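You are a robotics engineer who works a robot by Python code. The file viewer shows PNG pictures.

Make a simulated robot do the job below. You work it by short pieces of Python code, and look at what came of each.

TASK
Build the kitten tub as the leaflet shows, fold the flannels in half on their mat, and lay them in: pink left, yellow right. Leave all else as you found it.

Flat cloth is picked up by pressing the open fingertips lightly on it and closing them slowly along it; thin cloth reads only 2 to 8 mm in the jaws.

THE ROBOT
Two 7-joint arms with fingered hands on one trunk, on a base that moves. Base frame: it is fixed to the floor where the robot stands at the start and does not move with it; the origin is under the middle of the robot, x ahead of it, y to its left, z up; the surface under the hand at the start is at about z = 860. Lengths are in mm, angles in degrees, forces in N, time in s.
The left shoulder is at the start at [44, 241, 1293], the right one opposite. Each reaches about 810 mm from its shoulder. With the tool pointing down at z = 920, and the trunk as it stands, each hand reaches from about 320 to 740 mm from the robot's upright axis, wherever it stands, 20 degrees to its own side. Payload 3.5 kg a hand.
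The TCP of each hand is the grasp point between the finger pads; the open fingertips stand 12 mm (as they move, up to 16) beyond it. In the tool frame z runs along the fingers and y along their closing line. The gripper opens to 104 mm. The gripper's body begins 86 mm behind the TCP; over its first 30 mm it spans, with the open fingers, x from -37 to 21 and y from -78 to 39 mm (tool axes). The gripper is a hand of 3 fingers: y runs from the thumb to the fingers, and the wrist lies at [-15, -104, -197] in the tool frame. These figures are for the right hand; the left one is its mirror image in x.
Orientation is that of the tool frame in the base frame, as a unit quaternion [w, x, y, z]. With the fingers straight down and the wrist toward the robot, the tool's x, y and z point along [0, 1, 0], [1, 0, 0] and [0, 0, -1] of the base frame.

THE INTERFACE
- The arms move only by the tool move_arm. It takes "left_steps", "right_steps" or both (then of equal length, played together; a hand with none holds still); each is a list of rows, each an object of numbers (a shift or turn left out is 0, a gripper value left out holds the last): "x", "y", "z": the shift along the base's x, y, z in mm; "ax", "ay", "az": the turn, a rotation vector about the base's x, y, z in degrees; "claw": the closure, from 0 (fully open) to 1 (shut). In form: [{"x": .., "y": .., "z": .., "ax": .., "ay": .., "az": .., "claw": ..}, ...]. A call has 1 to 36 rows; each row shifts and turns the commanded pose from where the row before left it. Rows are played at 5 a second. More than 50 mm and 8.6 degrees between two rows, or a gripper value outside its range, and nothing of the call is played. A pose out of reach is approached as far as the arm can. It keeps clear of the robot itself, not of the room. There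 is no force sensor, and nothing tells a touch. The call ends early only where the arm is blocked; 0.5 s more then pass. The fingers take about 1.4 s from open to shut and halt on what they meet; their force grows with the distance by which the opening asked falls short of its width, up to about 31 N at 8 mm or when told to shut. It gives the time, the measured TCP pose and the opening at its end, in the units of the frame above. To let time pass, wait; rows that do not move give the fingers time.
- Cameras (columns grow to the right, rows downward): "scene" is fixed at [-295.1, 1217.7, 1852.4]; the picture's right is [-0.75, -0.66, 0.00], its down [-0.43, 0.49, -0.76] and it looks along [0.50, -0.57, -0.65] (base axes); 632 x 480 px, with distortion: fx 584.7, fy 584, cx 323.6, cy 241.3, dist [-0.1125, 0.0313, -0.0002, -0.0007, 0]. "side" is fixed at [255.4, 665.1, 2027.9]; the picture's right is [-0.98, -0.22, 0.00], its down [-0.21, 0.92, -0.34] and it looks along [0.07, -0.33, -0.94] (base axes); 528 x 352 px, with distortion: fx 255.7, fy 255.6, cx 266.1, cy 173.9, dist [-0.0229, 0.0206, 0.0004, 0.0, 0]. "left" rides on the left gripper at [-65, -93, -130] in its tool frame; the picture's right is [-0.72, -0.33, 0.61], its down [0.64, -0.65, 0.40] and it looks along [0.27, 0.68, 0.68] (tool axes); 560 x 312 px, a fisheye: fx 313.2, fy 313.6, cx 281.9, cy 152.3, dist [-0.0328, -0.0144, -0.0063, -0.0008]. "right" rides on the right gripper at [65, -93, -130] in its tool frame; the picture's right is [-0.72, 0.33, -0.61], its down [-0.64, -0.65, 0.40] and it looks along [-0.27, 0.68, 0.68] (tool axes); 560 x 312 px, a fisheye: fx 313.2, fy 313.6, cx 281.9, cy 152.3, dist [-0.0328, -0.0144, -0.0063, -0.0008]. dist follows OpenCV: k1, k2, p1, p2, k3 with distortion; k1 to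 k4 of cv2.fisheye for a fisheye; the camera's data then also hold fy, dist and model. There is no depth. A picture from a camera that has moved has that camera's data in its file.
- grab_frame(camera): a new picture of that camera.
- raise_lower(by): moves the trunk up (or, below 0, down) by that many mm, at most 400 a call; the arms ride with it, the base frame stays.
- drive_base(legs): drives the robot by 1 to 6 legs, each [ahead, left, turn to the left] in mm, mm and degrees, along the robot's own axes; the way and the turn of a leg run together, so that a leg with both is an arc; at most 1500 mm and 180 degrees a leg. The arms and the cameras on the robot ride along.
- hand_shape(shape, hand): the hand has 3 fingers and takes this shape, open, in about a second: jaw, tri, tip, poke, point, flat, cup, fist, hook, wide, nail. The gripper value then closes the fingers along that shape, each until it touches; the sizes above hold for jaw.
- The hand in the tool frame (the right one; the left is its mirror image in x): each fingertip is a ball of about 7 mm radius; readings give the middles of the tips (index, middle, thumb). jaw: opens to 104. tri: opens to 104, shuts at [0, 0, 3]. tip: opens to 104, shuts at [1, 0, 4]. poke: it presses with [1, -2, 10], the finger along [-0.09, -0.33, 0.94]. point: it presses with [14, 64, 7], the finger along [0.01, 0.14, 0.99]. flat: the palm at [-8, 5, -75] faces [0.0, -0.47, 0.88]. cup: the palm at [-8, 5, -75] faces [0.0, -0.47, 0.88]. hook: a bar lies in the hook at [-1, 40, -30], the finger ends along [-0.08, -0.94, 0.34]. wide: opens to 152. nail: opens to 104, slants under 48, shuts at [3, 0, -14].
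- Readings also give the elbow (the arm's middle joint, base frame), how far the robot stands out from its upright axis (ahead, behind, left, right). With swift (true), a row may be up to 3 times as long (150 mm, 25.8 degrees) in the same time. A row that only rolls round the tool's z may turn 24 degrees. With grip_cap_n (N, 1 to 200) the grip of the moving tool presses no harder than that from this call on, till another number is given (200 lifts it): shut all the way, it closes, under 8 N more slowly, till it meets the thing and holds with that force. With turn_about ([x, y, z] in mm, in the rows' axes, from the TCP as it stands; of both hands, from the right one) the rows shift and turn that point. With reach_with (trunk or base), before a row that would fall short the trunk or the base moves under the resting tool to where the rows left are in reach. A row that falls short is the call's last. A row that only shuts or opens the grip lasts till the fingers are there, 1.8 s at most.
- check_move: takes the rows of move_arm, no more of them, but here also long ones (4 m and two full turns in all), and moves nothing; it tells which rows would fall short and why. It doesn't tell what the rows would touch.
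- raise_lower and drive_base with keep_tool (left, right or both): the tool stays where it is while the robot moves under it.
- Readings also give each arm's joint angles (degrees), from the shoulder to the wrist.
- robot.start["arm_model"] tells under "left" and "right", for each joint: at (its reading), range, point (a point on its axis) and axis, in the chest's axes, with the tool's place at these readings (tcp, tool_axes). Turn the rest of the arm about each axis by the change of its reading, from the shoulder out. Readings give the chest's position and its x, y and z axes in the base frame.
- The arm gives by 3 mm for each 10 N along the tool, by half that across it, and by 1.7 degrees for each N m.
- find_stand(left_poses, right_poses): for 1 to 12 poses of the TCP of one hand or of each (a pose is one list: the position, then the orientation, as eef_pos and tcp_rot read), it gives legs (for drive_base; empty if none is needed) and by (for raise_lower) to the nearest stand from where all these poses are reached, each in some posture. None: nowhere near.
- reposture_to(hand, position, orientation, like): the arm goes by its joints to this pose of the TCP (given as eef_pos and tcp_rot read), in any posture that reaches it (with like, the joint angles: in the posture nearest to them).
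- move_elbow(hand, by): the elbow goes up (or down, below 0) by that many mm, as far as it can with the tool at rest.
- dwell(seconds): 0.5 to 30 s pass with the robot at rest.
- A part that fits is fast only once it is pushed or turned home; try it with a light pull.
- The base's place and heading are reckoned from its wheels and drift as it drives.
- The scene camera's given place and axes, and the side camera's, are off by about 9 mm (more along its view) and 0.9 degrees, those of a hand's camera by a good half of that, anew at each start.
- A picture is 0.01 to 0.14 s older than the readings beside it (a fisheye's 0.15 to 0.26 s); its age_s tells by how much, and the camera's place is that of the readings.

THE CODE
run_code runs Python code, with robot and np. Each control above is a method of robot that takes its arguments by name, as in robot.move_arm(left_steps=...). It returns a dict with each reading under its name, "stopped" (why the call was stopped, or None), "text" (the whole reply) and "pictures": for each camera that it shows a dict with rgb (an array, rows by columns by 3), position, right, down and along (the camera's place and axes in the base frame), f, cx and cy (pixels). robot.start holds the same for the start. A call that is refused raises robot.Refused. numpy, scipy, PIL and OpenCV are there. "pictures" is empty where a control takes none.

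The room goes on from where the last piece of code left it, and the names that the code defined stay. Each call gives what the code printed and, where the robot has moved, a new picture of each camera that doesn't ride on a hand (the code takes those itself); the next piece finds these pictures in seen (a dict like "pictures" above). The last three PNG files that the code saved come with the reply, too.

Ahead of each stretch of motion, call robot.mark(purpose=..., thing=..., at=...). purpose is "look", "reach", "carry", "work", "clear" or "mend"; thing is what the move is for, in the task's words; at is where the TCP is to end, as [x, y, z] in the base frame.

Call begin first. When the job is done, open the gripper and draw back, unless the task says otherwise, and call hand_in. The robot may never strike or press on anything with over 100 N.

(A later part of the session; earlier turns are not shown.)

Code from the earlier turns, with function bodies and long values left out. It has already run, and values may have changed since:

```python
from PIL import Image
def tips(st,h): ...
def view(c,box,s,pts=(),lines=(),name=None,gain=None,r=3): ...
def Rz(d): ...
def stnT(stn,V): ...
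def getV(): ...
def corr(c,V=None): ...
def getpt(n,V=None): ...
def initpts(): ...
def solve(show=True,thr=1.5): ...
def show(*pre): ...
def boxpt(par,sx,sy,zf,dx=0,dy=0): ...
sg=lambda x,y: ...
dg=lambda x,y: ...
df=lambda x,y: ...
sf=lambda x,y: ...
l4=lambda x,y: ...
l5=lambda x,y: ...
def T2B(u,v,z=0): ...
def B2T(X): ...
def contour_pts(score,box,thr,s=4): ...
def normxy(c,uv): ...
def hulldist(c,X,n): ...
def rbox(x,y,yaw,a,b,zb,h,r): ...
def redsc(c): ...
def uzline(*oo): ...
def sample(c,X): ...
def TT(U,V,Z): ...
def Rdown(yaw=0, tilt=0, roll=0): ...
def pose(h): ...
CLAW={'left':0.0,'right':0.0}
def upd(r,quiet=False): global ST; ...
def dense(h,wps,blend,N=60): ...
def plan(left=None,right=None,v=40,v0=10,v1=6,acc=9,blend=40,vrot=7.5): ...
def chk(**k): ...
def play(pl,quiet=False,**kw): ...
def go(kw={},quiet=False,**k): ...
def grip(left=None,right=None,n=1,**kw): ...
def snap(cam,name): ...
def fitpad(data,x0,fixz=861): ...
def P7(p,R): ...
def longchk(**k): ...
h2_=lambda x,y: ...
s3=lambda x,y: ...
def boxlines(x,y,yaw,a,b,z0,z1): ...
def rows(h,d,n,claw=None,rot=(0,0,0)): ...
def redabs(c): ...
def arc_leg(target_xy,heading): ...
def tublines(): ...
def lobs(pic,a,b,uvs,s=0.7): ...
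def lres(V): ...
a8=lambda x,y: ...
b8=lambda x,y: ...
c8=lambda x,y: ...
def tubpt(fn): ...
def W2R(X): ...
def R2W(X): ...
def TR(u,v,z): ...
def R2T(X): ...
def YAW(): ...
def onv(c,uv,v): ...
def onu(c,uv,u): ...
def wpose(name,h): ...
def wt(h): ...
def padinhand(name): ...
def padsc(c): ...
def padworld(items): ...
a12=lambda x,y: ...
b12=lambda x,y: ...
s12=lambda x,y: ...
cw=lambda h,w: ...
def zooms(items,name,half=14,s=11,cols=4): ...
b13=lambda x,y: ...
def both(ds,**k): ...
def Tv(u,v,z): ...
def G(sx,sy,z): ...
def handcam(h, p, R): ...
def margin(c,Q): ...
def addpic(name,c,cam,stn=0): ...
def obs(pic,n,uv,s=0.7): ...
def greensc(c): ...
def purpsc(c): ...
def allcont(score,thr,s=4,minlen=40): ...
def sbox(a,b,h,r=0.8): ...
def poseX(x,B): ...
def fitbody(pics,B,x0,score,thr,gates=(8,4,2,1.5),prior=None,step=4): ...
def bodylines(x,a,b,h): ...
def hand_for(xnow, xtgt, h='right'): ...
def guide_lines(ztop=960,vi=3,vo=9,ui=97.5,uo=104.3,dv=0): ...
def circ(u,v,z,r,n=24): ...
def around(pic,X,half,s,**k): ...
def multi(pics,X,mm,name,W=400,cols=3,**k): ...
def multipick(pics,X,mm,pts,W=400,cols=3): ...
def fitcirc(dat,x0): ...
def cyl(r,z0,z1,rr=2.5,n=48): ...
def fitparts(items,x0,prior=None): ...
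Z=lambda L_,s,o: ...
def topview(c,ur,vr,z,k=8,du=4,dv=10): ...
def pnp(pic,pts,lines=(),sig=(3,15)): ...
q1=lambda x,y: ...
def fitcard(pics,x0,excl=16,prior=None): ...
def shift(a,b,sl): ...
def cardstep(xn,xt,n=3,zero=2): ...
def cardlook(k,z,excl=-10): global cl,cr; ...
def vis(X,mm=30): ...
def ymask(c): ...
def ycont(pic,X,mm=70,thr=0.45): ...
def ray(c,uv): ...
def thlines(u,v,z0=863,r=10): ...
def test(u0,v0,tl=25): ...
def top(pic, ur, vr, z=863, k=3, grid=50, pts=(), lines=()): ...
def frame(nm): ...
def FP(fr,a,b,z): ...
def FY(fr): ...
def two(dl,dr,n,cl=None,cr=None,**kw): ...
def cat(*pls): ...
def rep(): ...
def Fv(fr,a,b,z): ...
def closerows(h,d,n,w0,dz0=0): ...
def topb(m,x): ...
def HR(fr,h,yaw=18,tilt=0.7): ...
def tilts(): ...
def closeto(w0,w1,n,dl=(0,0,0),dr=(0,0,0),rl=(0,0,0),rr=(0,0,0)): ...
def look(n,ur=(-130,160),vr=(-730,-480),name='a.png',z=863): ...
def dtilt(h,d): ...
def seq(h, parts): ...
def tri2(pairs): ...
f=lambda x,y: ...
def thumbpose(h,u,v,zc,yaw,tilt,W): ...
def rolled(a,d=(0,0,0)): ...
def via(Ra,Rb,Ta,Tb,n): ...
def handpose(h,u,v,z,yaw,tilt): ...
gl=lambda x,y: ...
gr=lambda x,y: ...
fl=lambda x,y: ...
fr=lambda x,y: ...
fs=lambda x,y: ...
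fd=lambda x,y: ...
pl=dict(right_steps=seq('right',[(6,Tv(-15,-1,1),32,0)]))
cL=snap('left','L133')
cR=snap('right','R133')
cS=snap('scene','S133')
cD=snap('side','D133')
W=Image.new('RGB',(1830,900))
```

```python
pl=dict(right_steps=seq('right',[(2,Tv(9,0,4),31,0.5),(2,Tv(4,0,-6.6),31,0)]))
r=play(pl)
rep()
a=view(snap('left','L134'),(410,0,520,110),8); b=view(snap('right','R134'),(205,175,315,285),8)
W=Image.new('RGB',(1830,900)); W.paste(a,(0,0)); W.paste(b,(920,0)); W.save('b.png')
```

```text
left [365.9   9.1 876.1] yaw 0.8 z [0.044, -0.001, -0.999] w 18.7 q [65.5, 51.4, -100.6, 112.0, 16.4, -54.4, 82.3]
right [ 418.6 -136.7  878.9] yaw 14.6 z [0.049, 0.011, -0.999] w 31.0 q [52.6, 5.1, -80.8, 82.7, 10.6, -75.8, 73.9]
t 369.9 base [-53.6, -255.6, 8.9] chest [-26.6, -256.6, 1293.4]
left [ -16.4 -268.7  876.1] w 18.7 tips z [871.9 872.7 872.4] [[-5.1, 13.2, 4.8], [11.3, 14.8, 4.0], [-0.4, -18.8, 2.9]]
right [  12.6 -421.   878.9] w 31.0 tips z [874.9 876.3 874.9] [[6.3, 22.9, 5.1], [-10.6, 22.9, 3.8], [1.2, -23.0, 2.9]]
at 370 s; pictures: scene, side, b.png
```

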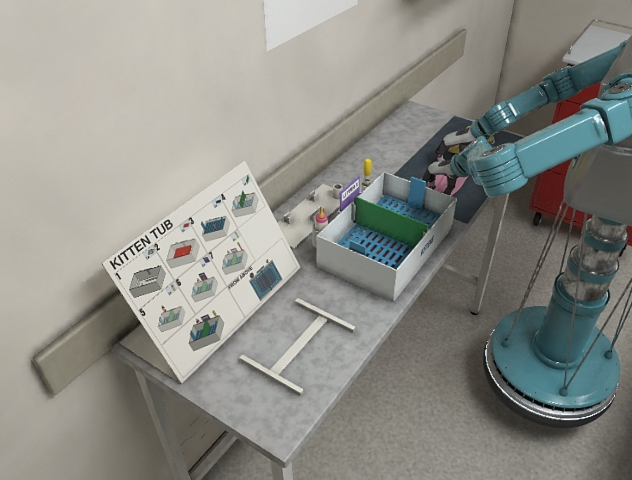

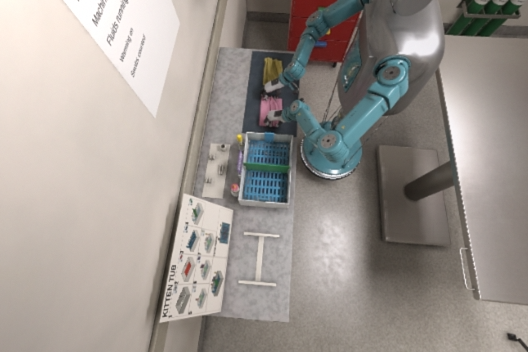

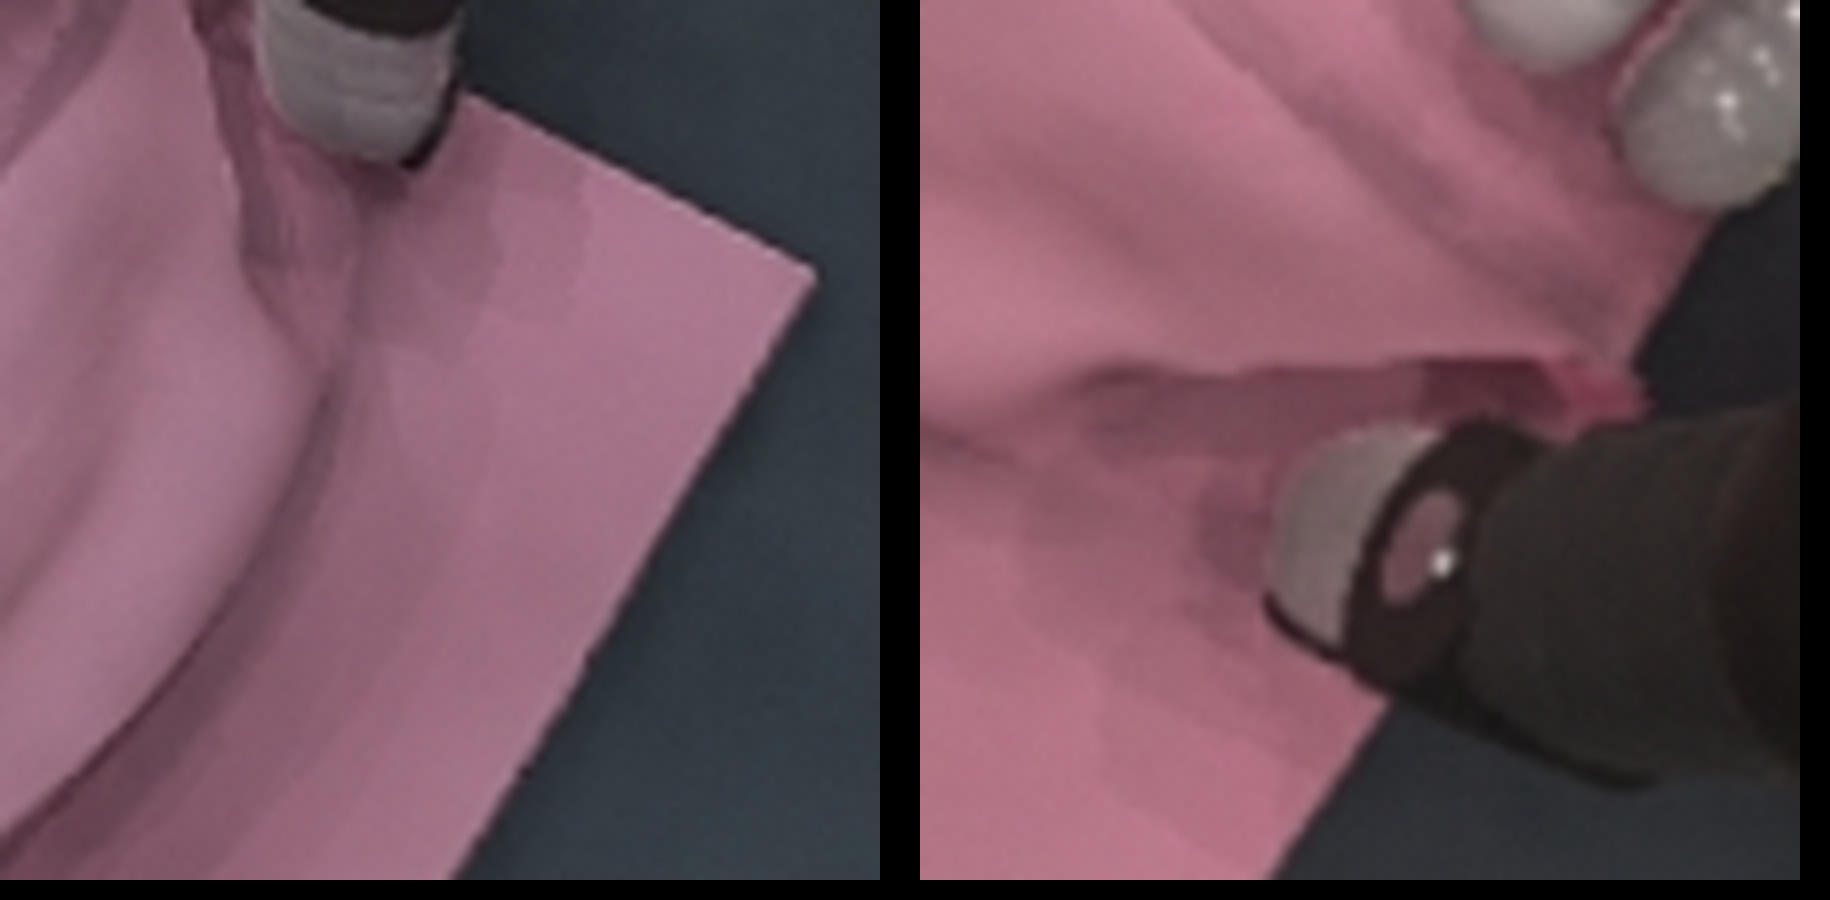

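```python
pl=dict(right_steps=seq('right',[(7,Tv(-16,-1,-0.3),63,0)]))
r=play(pl)
rep()
look(135,ur=(-130,160),vr=(-470,-220))
a=view(snap('left','L135'),(410,0,540,130),7); b=view(snap('right','R135'),(195,160,325,290),7)
W=Image.new('RGB',(1830,920)); W.paste(a,(0,0)); W.paste(b,(920,0)); W.save('b.png')
```

```text
left [365.9   9.1 876.2] yaw 0.8 z [0.044, -0.001, -0.999] w 18.7 q [65.5, 51.4, -100.6, 112.0, 16.4, -54.4, 82.3]
right [ 404.2 -142.8  878.2] yaw 14.8 z [0.05, 0.009, -0.999] w 61.6 q [51.3, 6.2, -81.2, 86.4, 9.2, -77.9, 75.1]
t 371.7 base [-53.6, -255.6, 8.9] chest [-26.6, -256.6, 1293.4]
left [ -16.4 -268.7  876.2] w 18.7 tips z [872.  872.8 872.5] [[-5.1, 13.2, 4.8], [11.3, 14.8, 4.0], [-0.4, -18.8, 2.9]]
right [  -2.6 -424.7  878.2] w 61.6 tips z [876.  876.3 872.8] [[5.9, 38.4, 4.1], [-10.4, 38.5, 3.9], [0.3, -39.0, 3.4]]
at 372 s; pictures: scene, side, a.png, b.png
```

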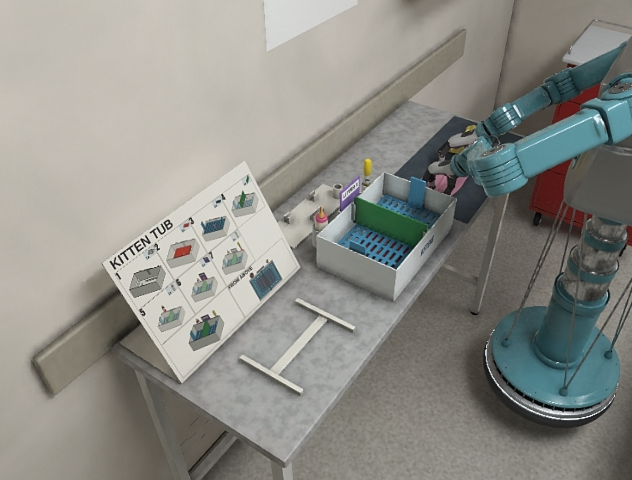

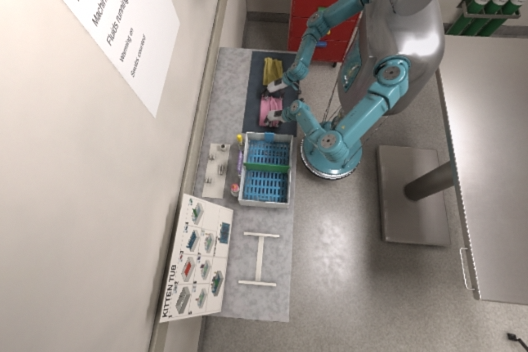

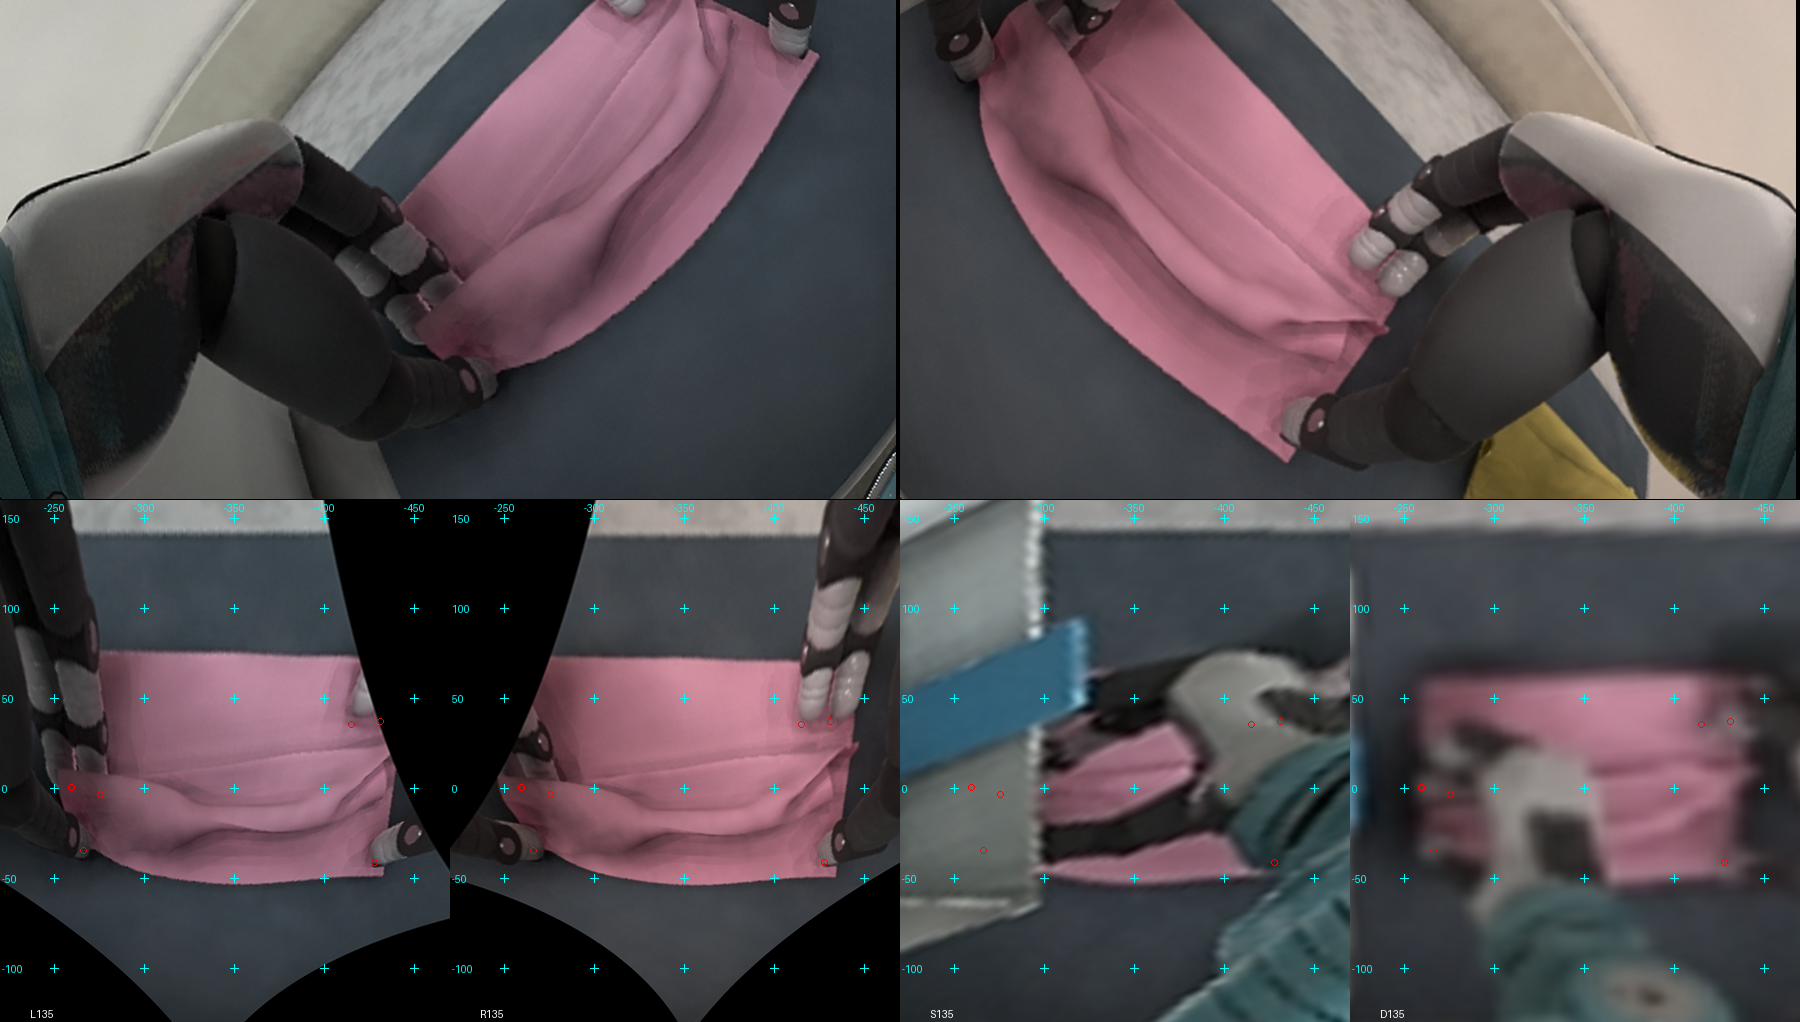

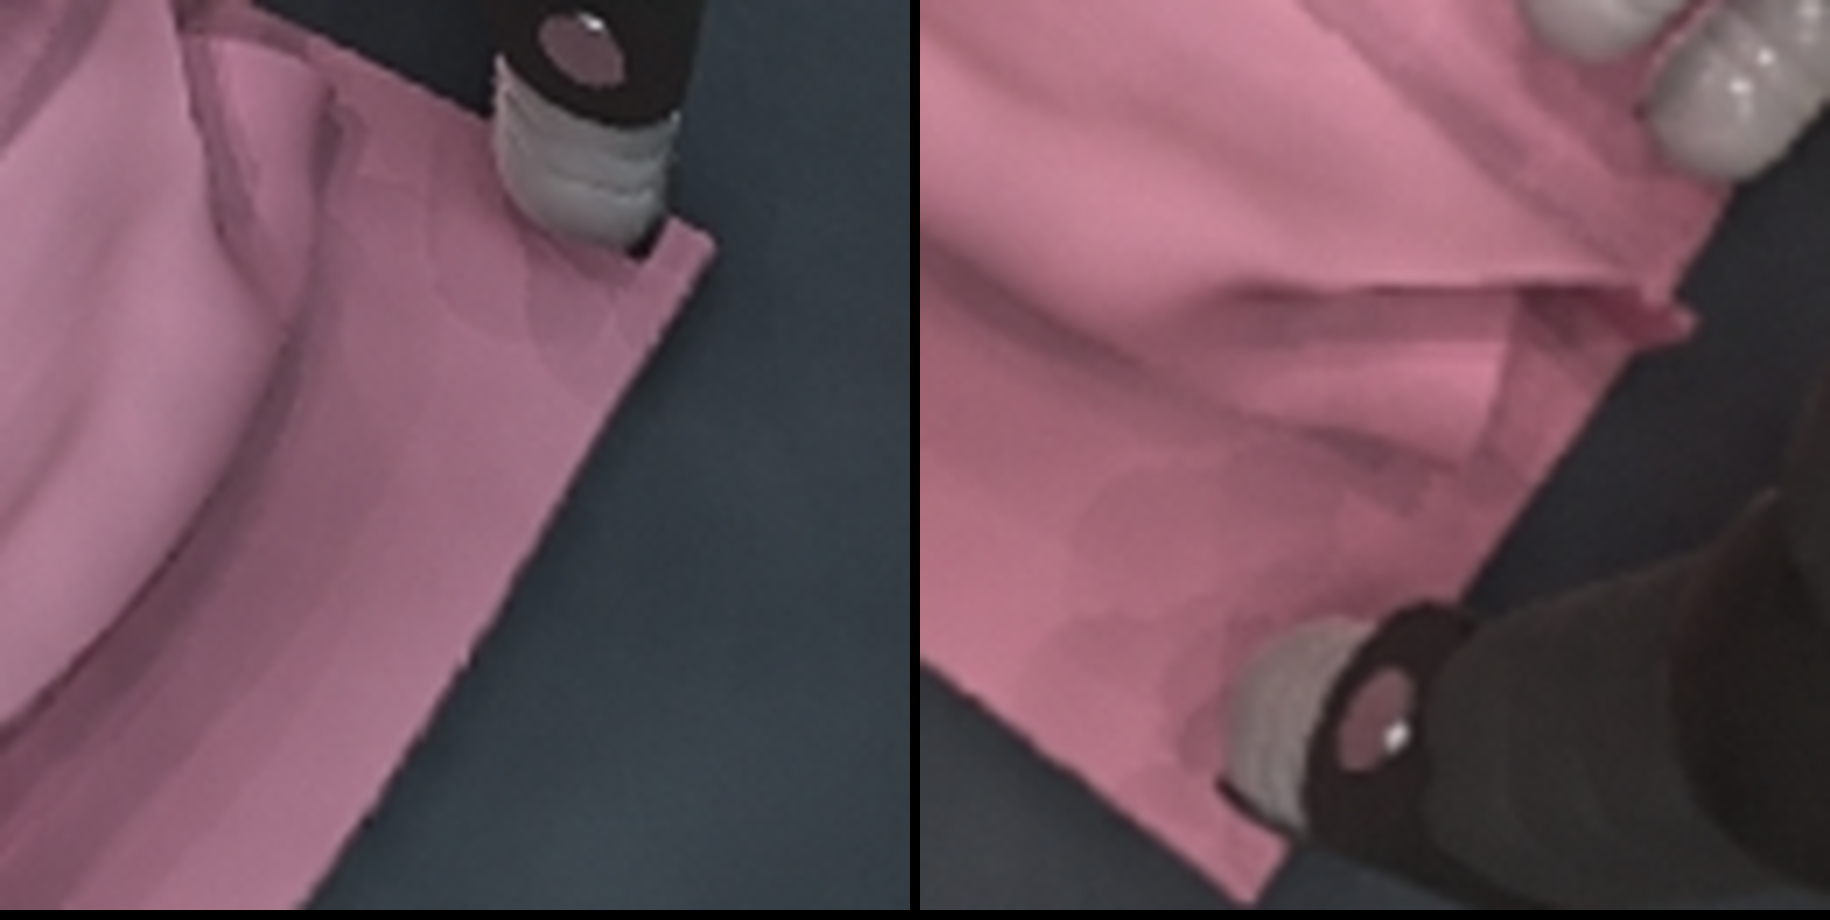

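```python
robot.mark(purpose='mend',thing='pink flannel',at=[float(x) for x in TR(37,-411,879)])
p,R=thumbpose('right',-1,-416,875.0,6,2.5,62)
print(R2T(p))
r=go(right=[(pose('right')[0]+np.array([0,0,16.]),R,CLAW['right']),(p+np.array([0,0,15.]),R,CLAW['right']),(p,R,CLAW['right'])],v=12,v0=7,v1=4,acc=5,blend=8)
rep()
a=view(snap('left','L136'),(380,0,510,130),7); b=view(snap('right','R136'),(195,160,325,290),7)
W=Image.new('RGB',(1830,920)); W.paste(a,(0,0)); W.paste(b,(920,0)); W.save('b.png')
```

```text
[  36.7 -412.1  879.1]
left [365.9   9.1 876.2] yaw 0.8 z [0.044, -0.001, -0.999] w 18.7 q [65.4, 51.4, -100.7, 111.8, 16.3, -54.3, 82.3]
right [ 441.  -124.4  879.6] yaw 15.3 z [0.05, 0.012, -0.999] w 61.7 q [54.4, 1.6, -79.7, 74.6, 12.3, -71.3, 71.2]
t 373.5 base [-53.6, -255.6, 8.9] chest [-26.6, -256.2, 1293.4]
left [ -16.4 -268.7  876.2] w 18.7 tips z [872.  872.8 872.5] [[-5.1, 13.2, 4.8], [11.3, 14.8, 4.0], [-0.4, -18.8, 2.9]]
right [  36.7 -412.4  879.6] w 61.7 tips z [877.5 878.1 874.4] [[5.9, 38.4, 4.1], [-10.5, 39.3, 3.5], [-0.6, -40.1, 3.2]]
at 374 s; pictures: scene, side, b.png
```

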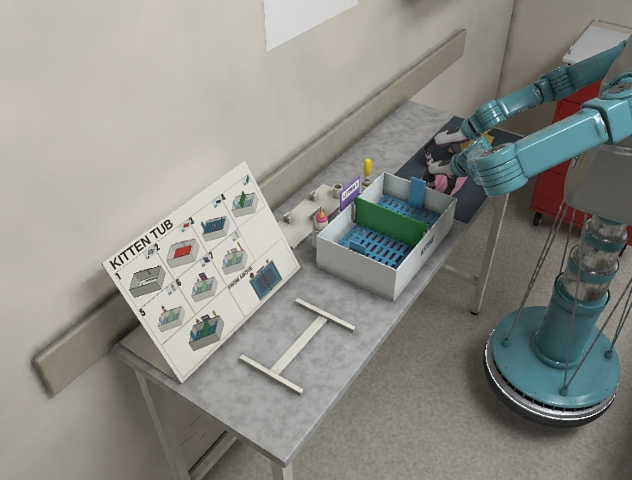

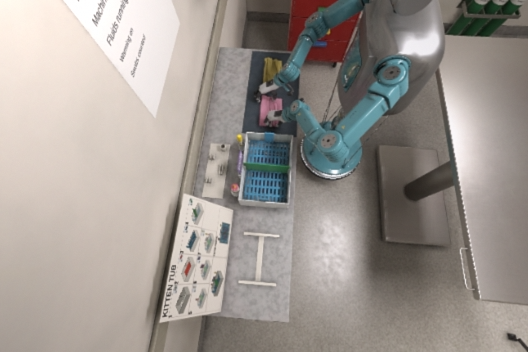

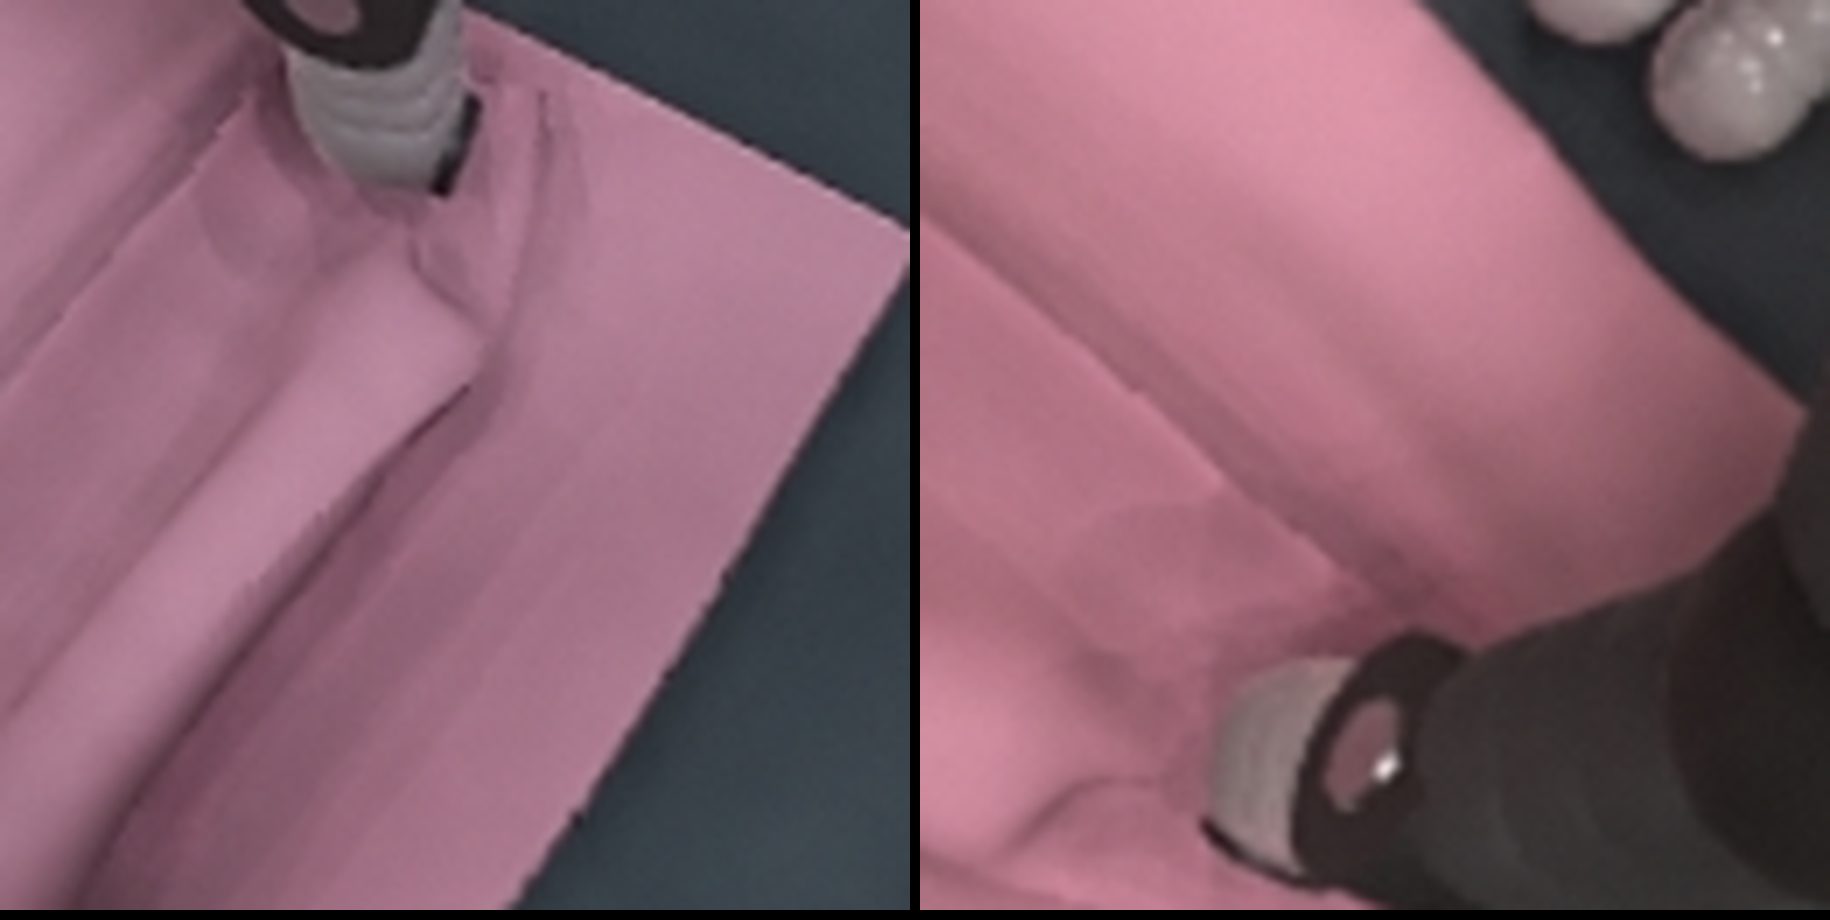

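```python
pl=dict(right_steps=seq('right',[(8,Tv(-19,-2,0),100,0)]))
r=play(pl)
rep()
look(137,ur=(-130,160),vr=(-470,-220))
W=Image.new('RGB',(1830,1020))
W.paste(view(snap('left','L137'),(250,0,530,300),3.25),(0,0)); W.paste(view(snap('right','R137'),(0,10,280,310),3.25),(915,0))
W.save('b.png')
```

```text
left [365.9   9.1 876.1] yaw 0.8 z [0.044, -0.001, -0.999] w 18.7 q [65.4, 51.4, -100.7, 111.8, 16.3, -54.3, 82.3]
right [ 421.9 -128.5  879.4] yaw 15.3 z [0.05, 0.012, -0.999] w 94.0 q [52.8, 3.1, -80.2, 79.6, 10.6, -74.4, 72.8]
t 375.6 base [-53.6, -255.6, 8.9] chest [-26.6, -256.2, 1293.4]
left [ -16.4 -268.7  876.1] w 18.7 tips z [871.9 872.7 872.4] [[-5.1, 13.2, 4.8], [11.3, 14.8, 4.0], [-0.4, -18.8, 2.9]]
right [  17.1 -413.4  879.4] w 94.0 tips z [879.3 878.  874.5] [[5.2, 57.1, 3.0], [-12.4, 56.7, 4.3], [0.1, -58.2, 1.9]]
at 376 s; pictures: scene, side, a.png, b.png
```

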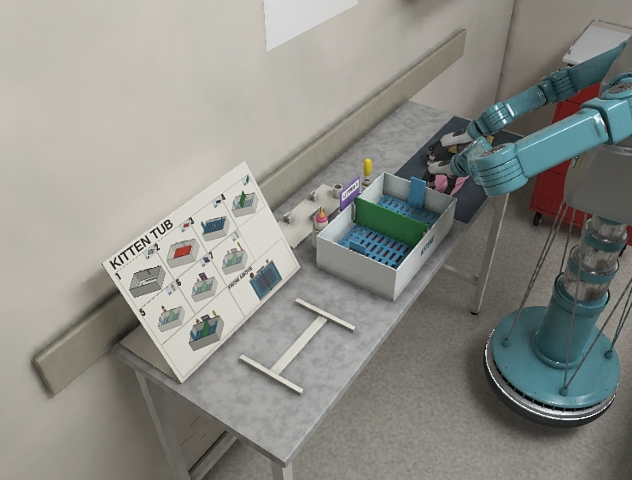

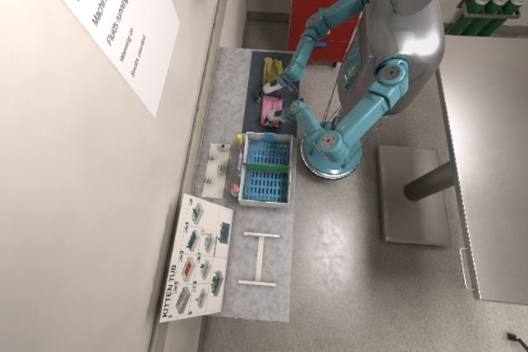

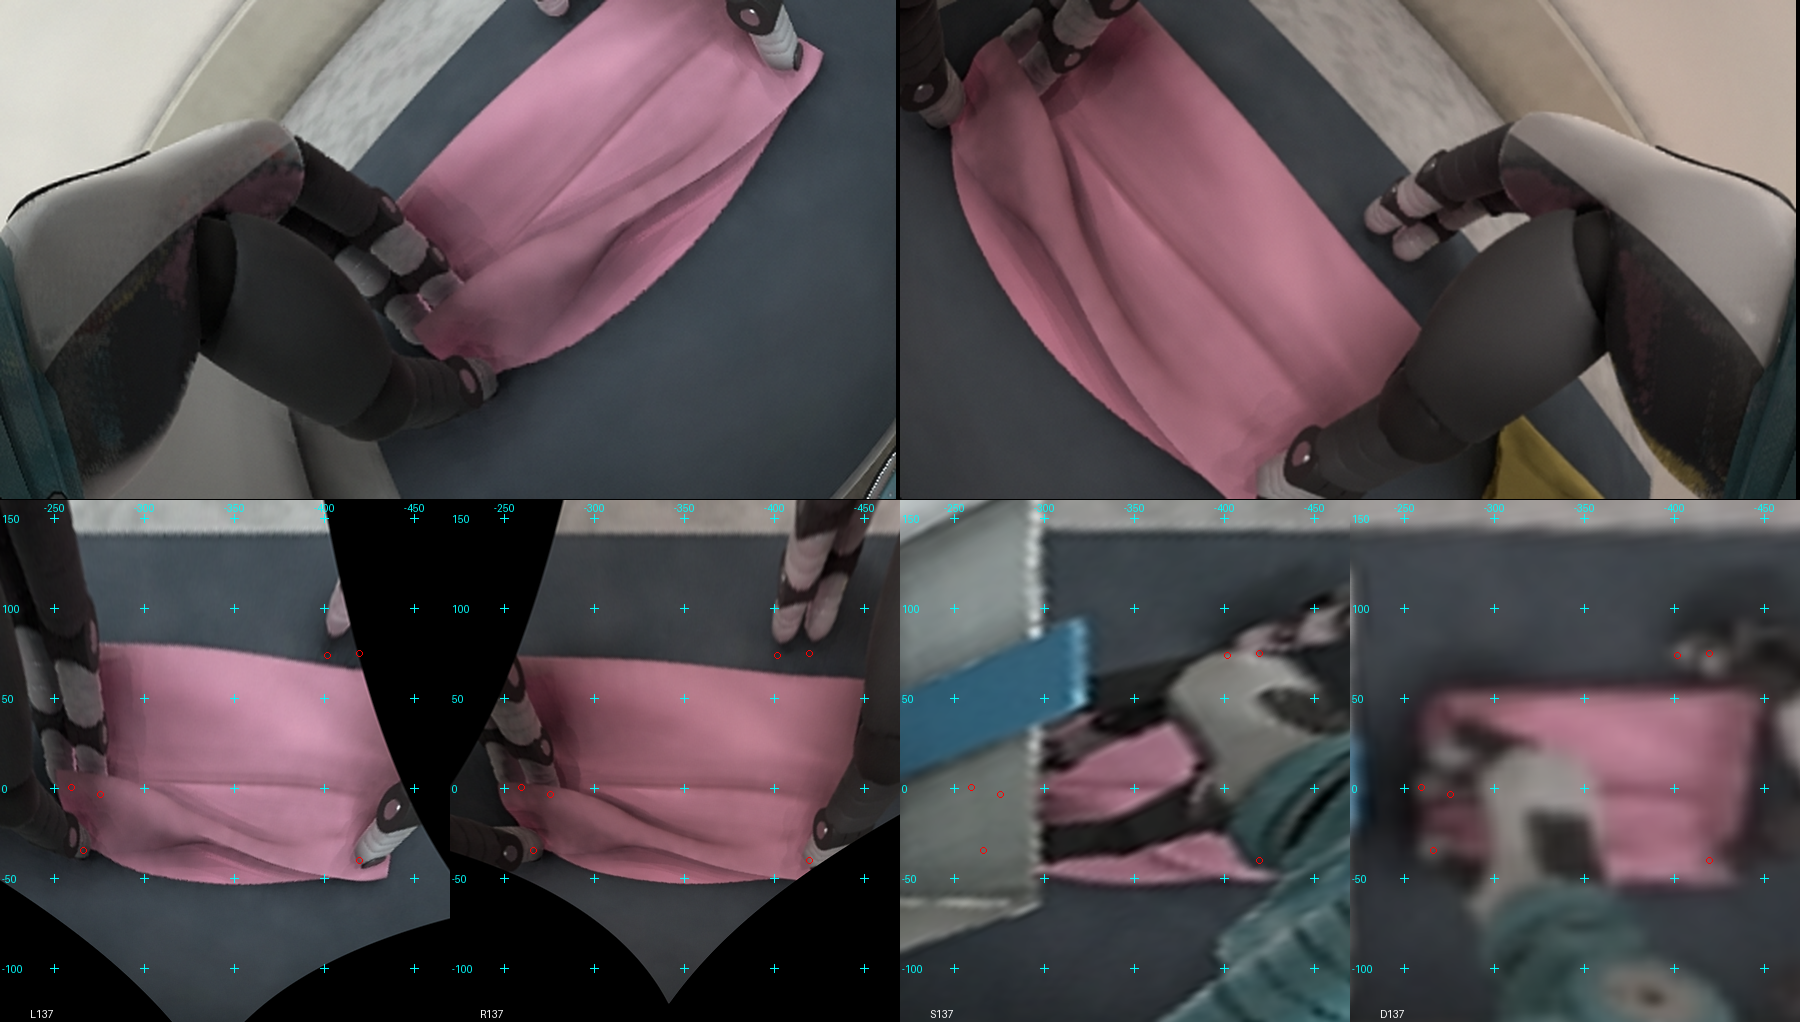

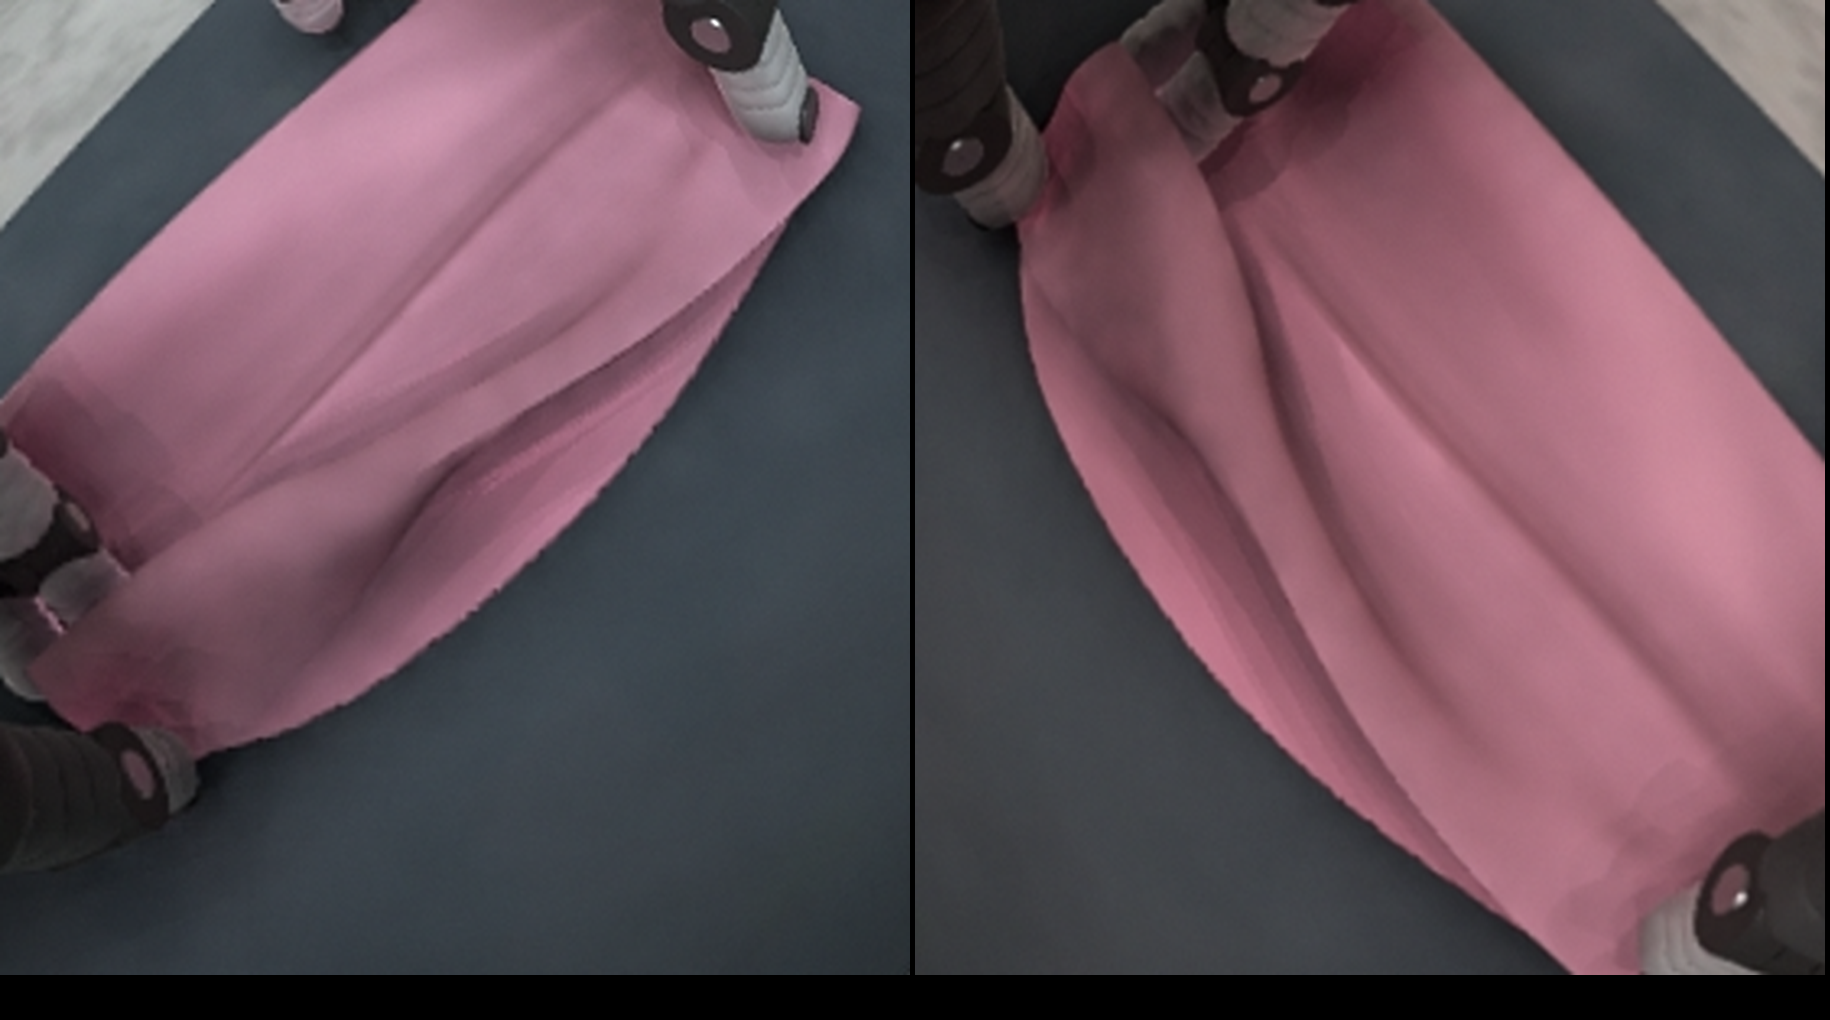

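```python
robot.mark(purpose='clear',thing='pink flannel',at=[float(x) for x in TR(-16,-269,912)])
pl=dict(left_steps=seq('left',[(2,Tv(0,0,10),40,0),(3,Tv(4,0,28),40,0)]),right_steps=seq('right',[(2,Tv(0,0,10),100,0),(3,Tv(4,0,24),80,0)]))
r=play(pl,grip_cap_n=20)
rep()
look(138,ur=(-130,160),vr=(-470,-220))
W=Image.new('RGB',(1830,1020))
W.paste(view(snap('left','L138'),(250,0,530,300),3.25),(0,0)); W.paste(view(snap('right','R138'),(0,10,280,310),3.25),(915,0))
W.save('b.png')
```

```text
left [368.4   9.7 914.1] yaw 0.8 z [0.044, -0.001, -0.999] w 40.4 q [69.3, 53.5, -99.0, 116.4, 21.9, -57.4, 79.1]
right [ 425.2 -126.6  914.6] yaw 15.3 z [0.05, 0.012, -0.999] w 81.1 q [55.8, 3.8, -78.8, 83.9, 13.7, -78.8, 71.6]
t 377.3 base [-53.6, -255.6, 8.9] chest [-26.6, -256.2, 1293.5]
left [ -13.8 -268.5  914.1] w 40.4 tips z [911.3 911.4 910.6] [[-5.9, 28.0, 4.0], [11.2, 27.0, 3.9], [-0.2, -27.6, 2.3]]
right [  20.7 -412.1  914.6] w 81.1 tips z [912.3 913.6 908.9] [[5.8, 45.6, 4.6], [-12.0, 48.0, 3.5], [0.4, -48.4, 3.2]]
at 377 s; pictures: scene, side, a.png, b.png
```

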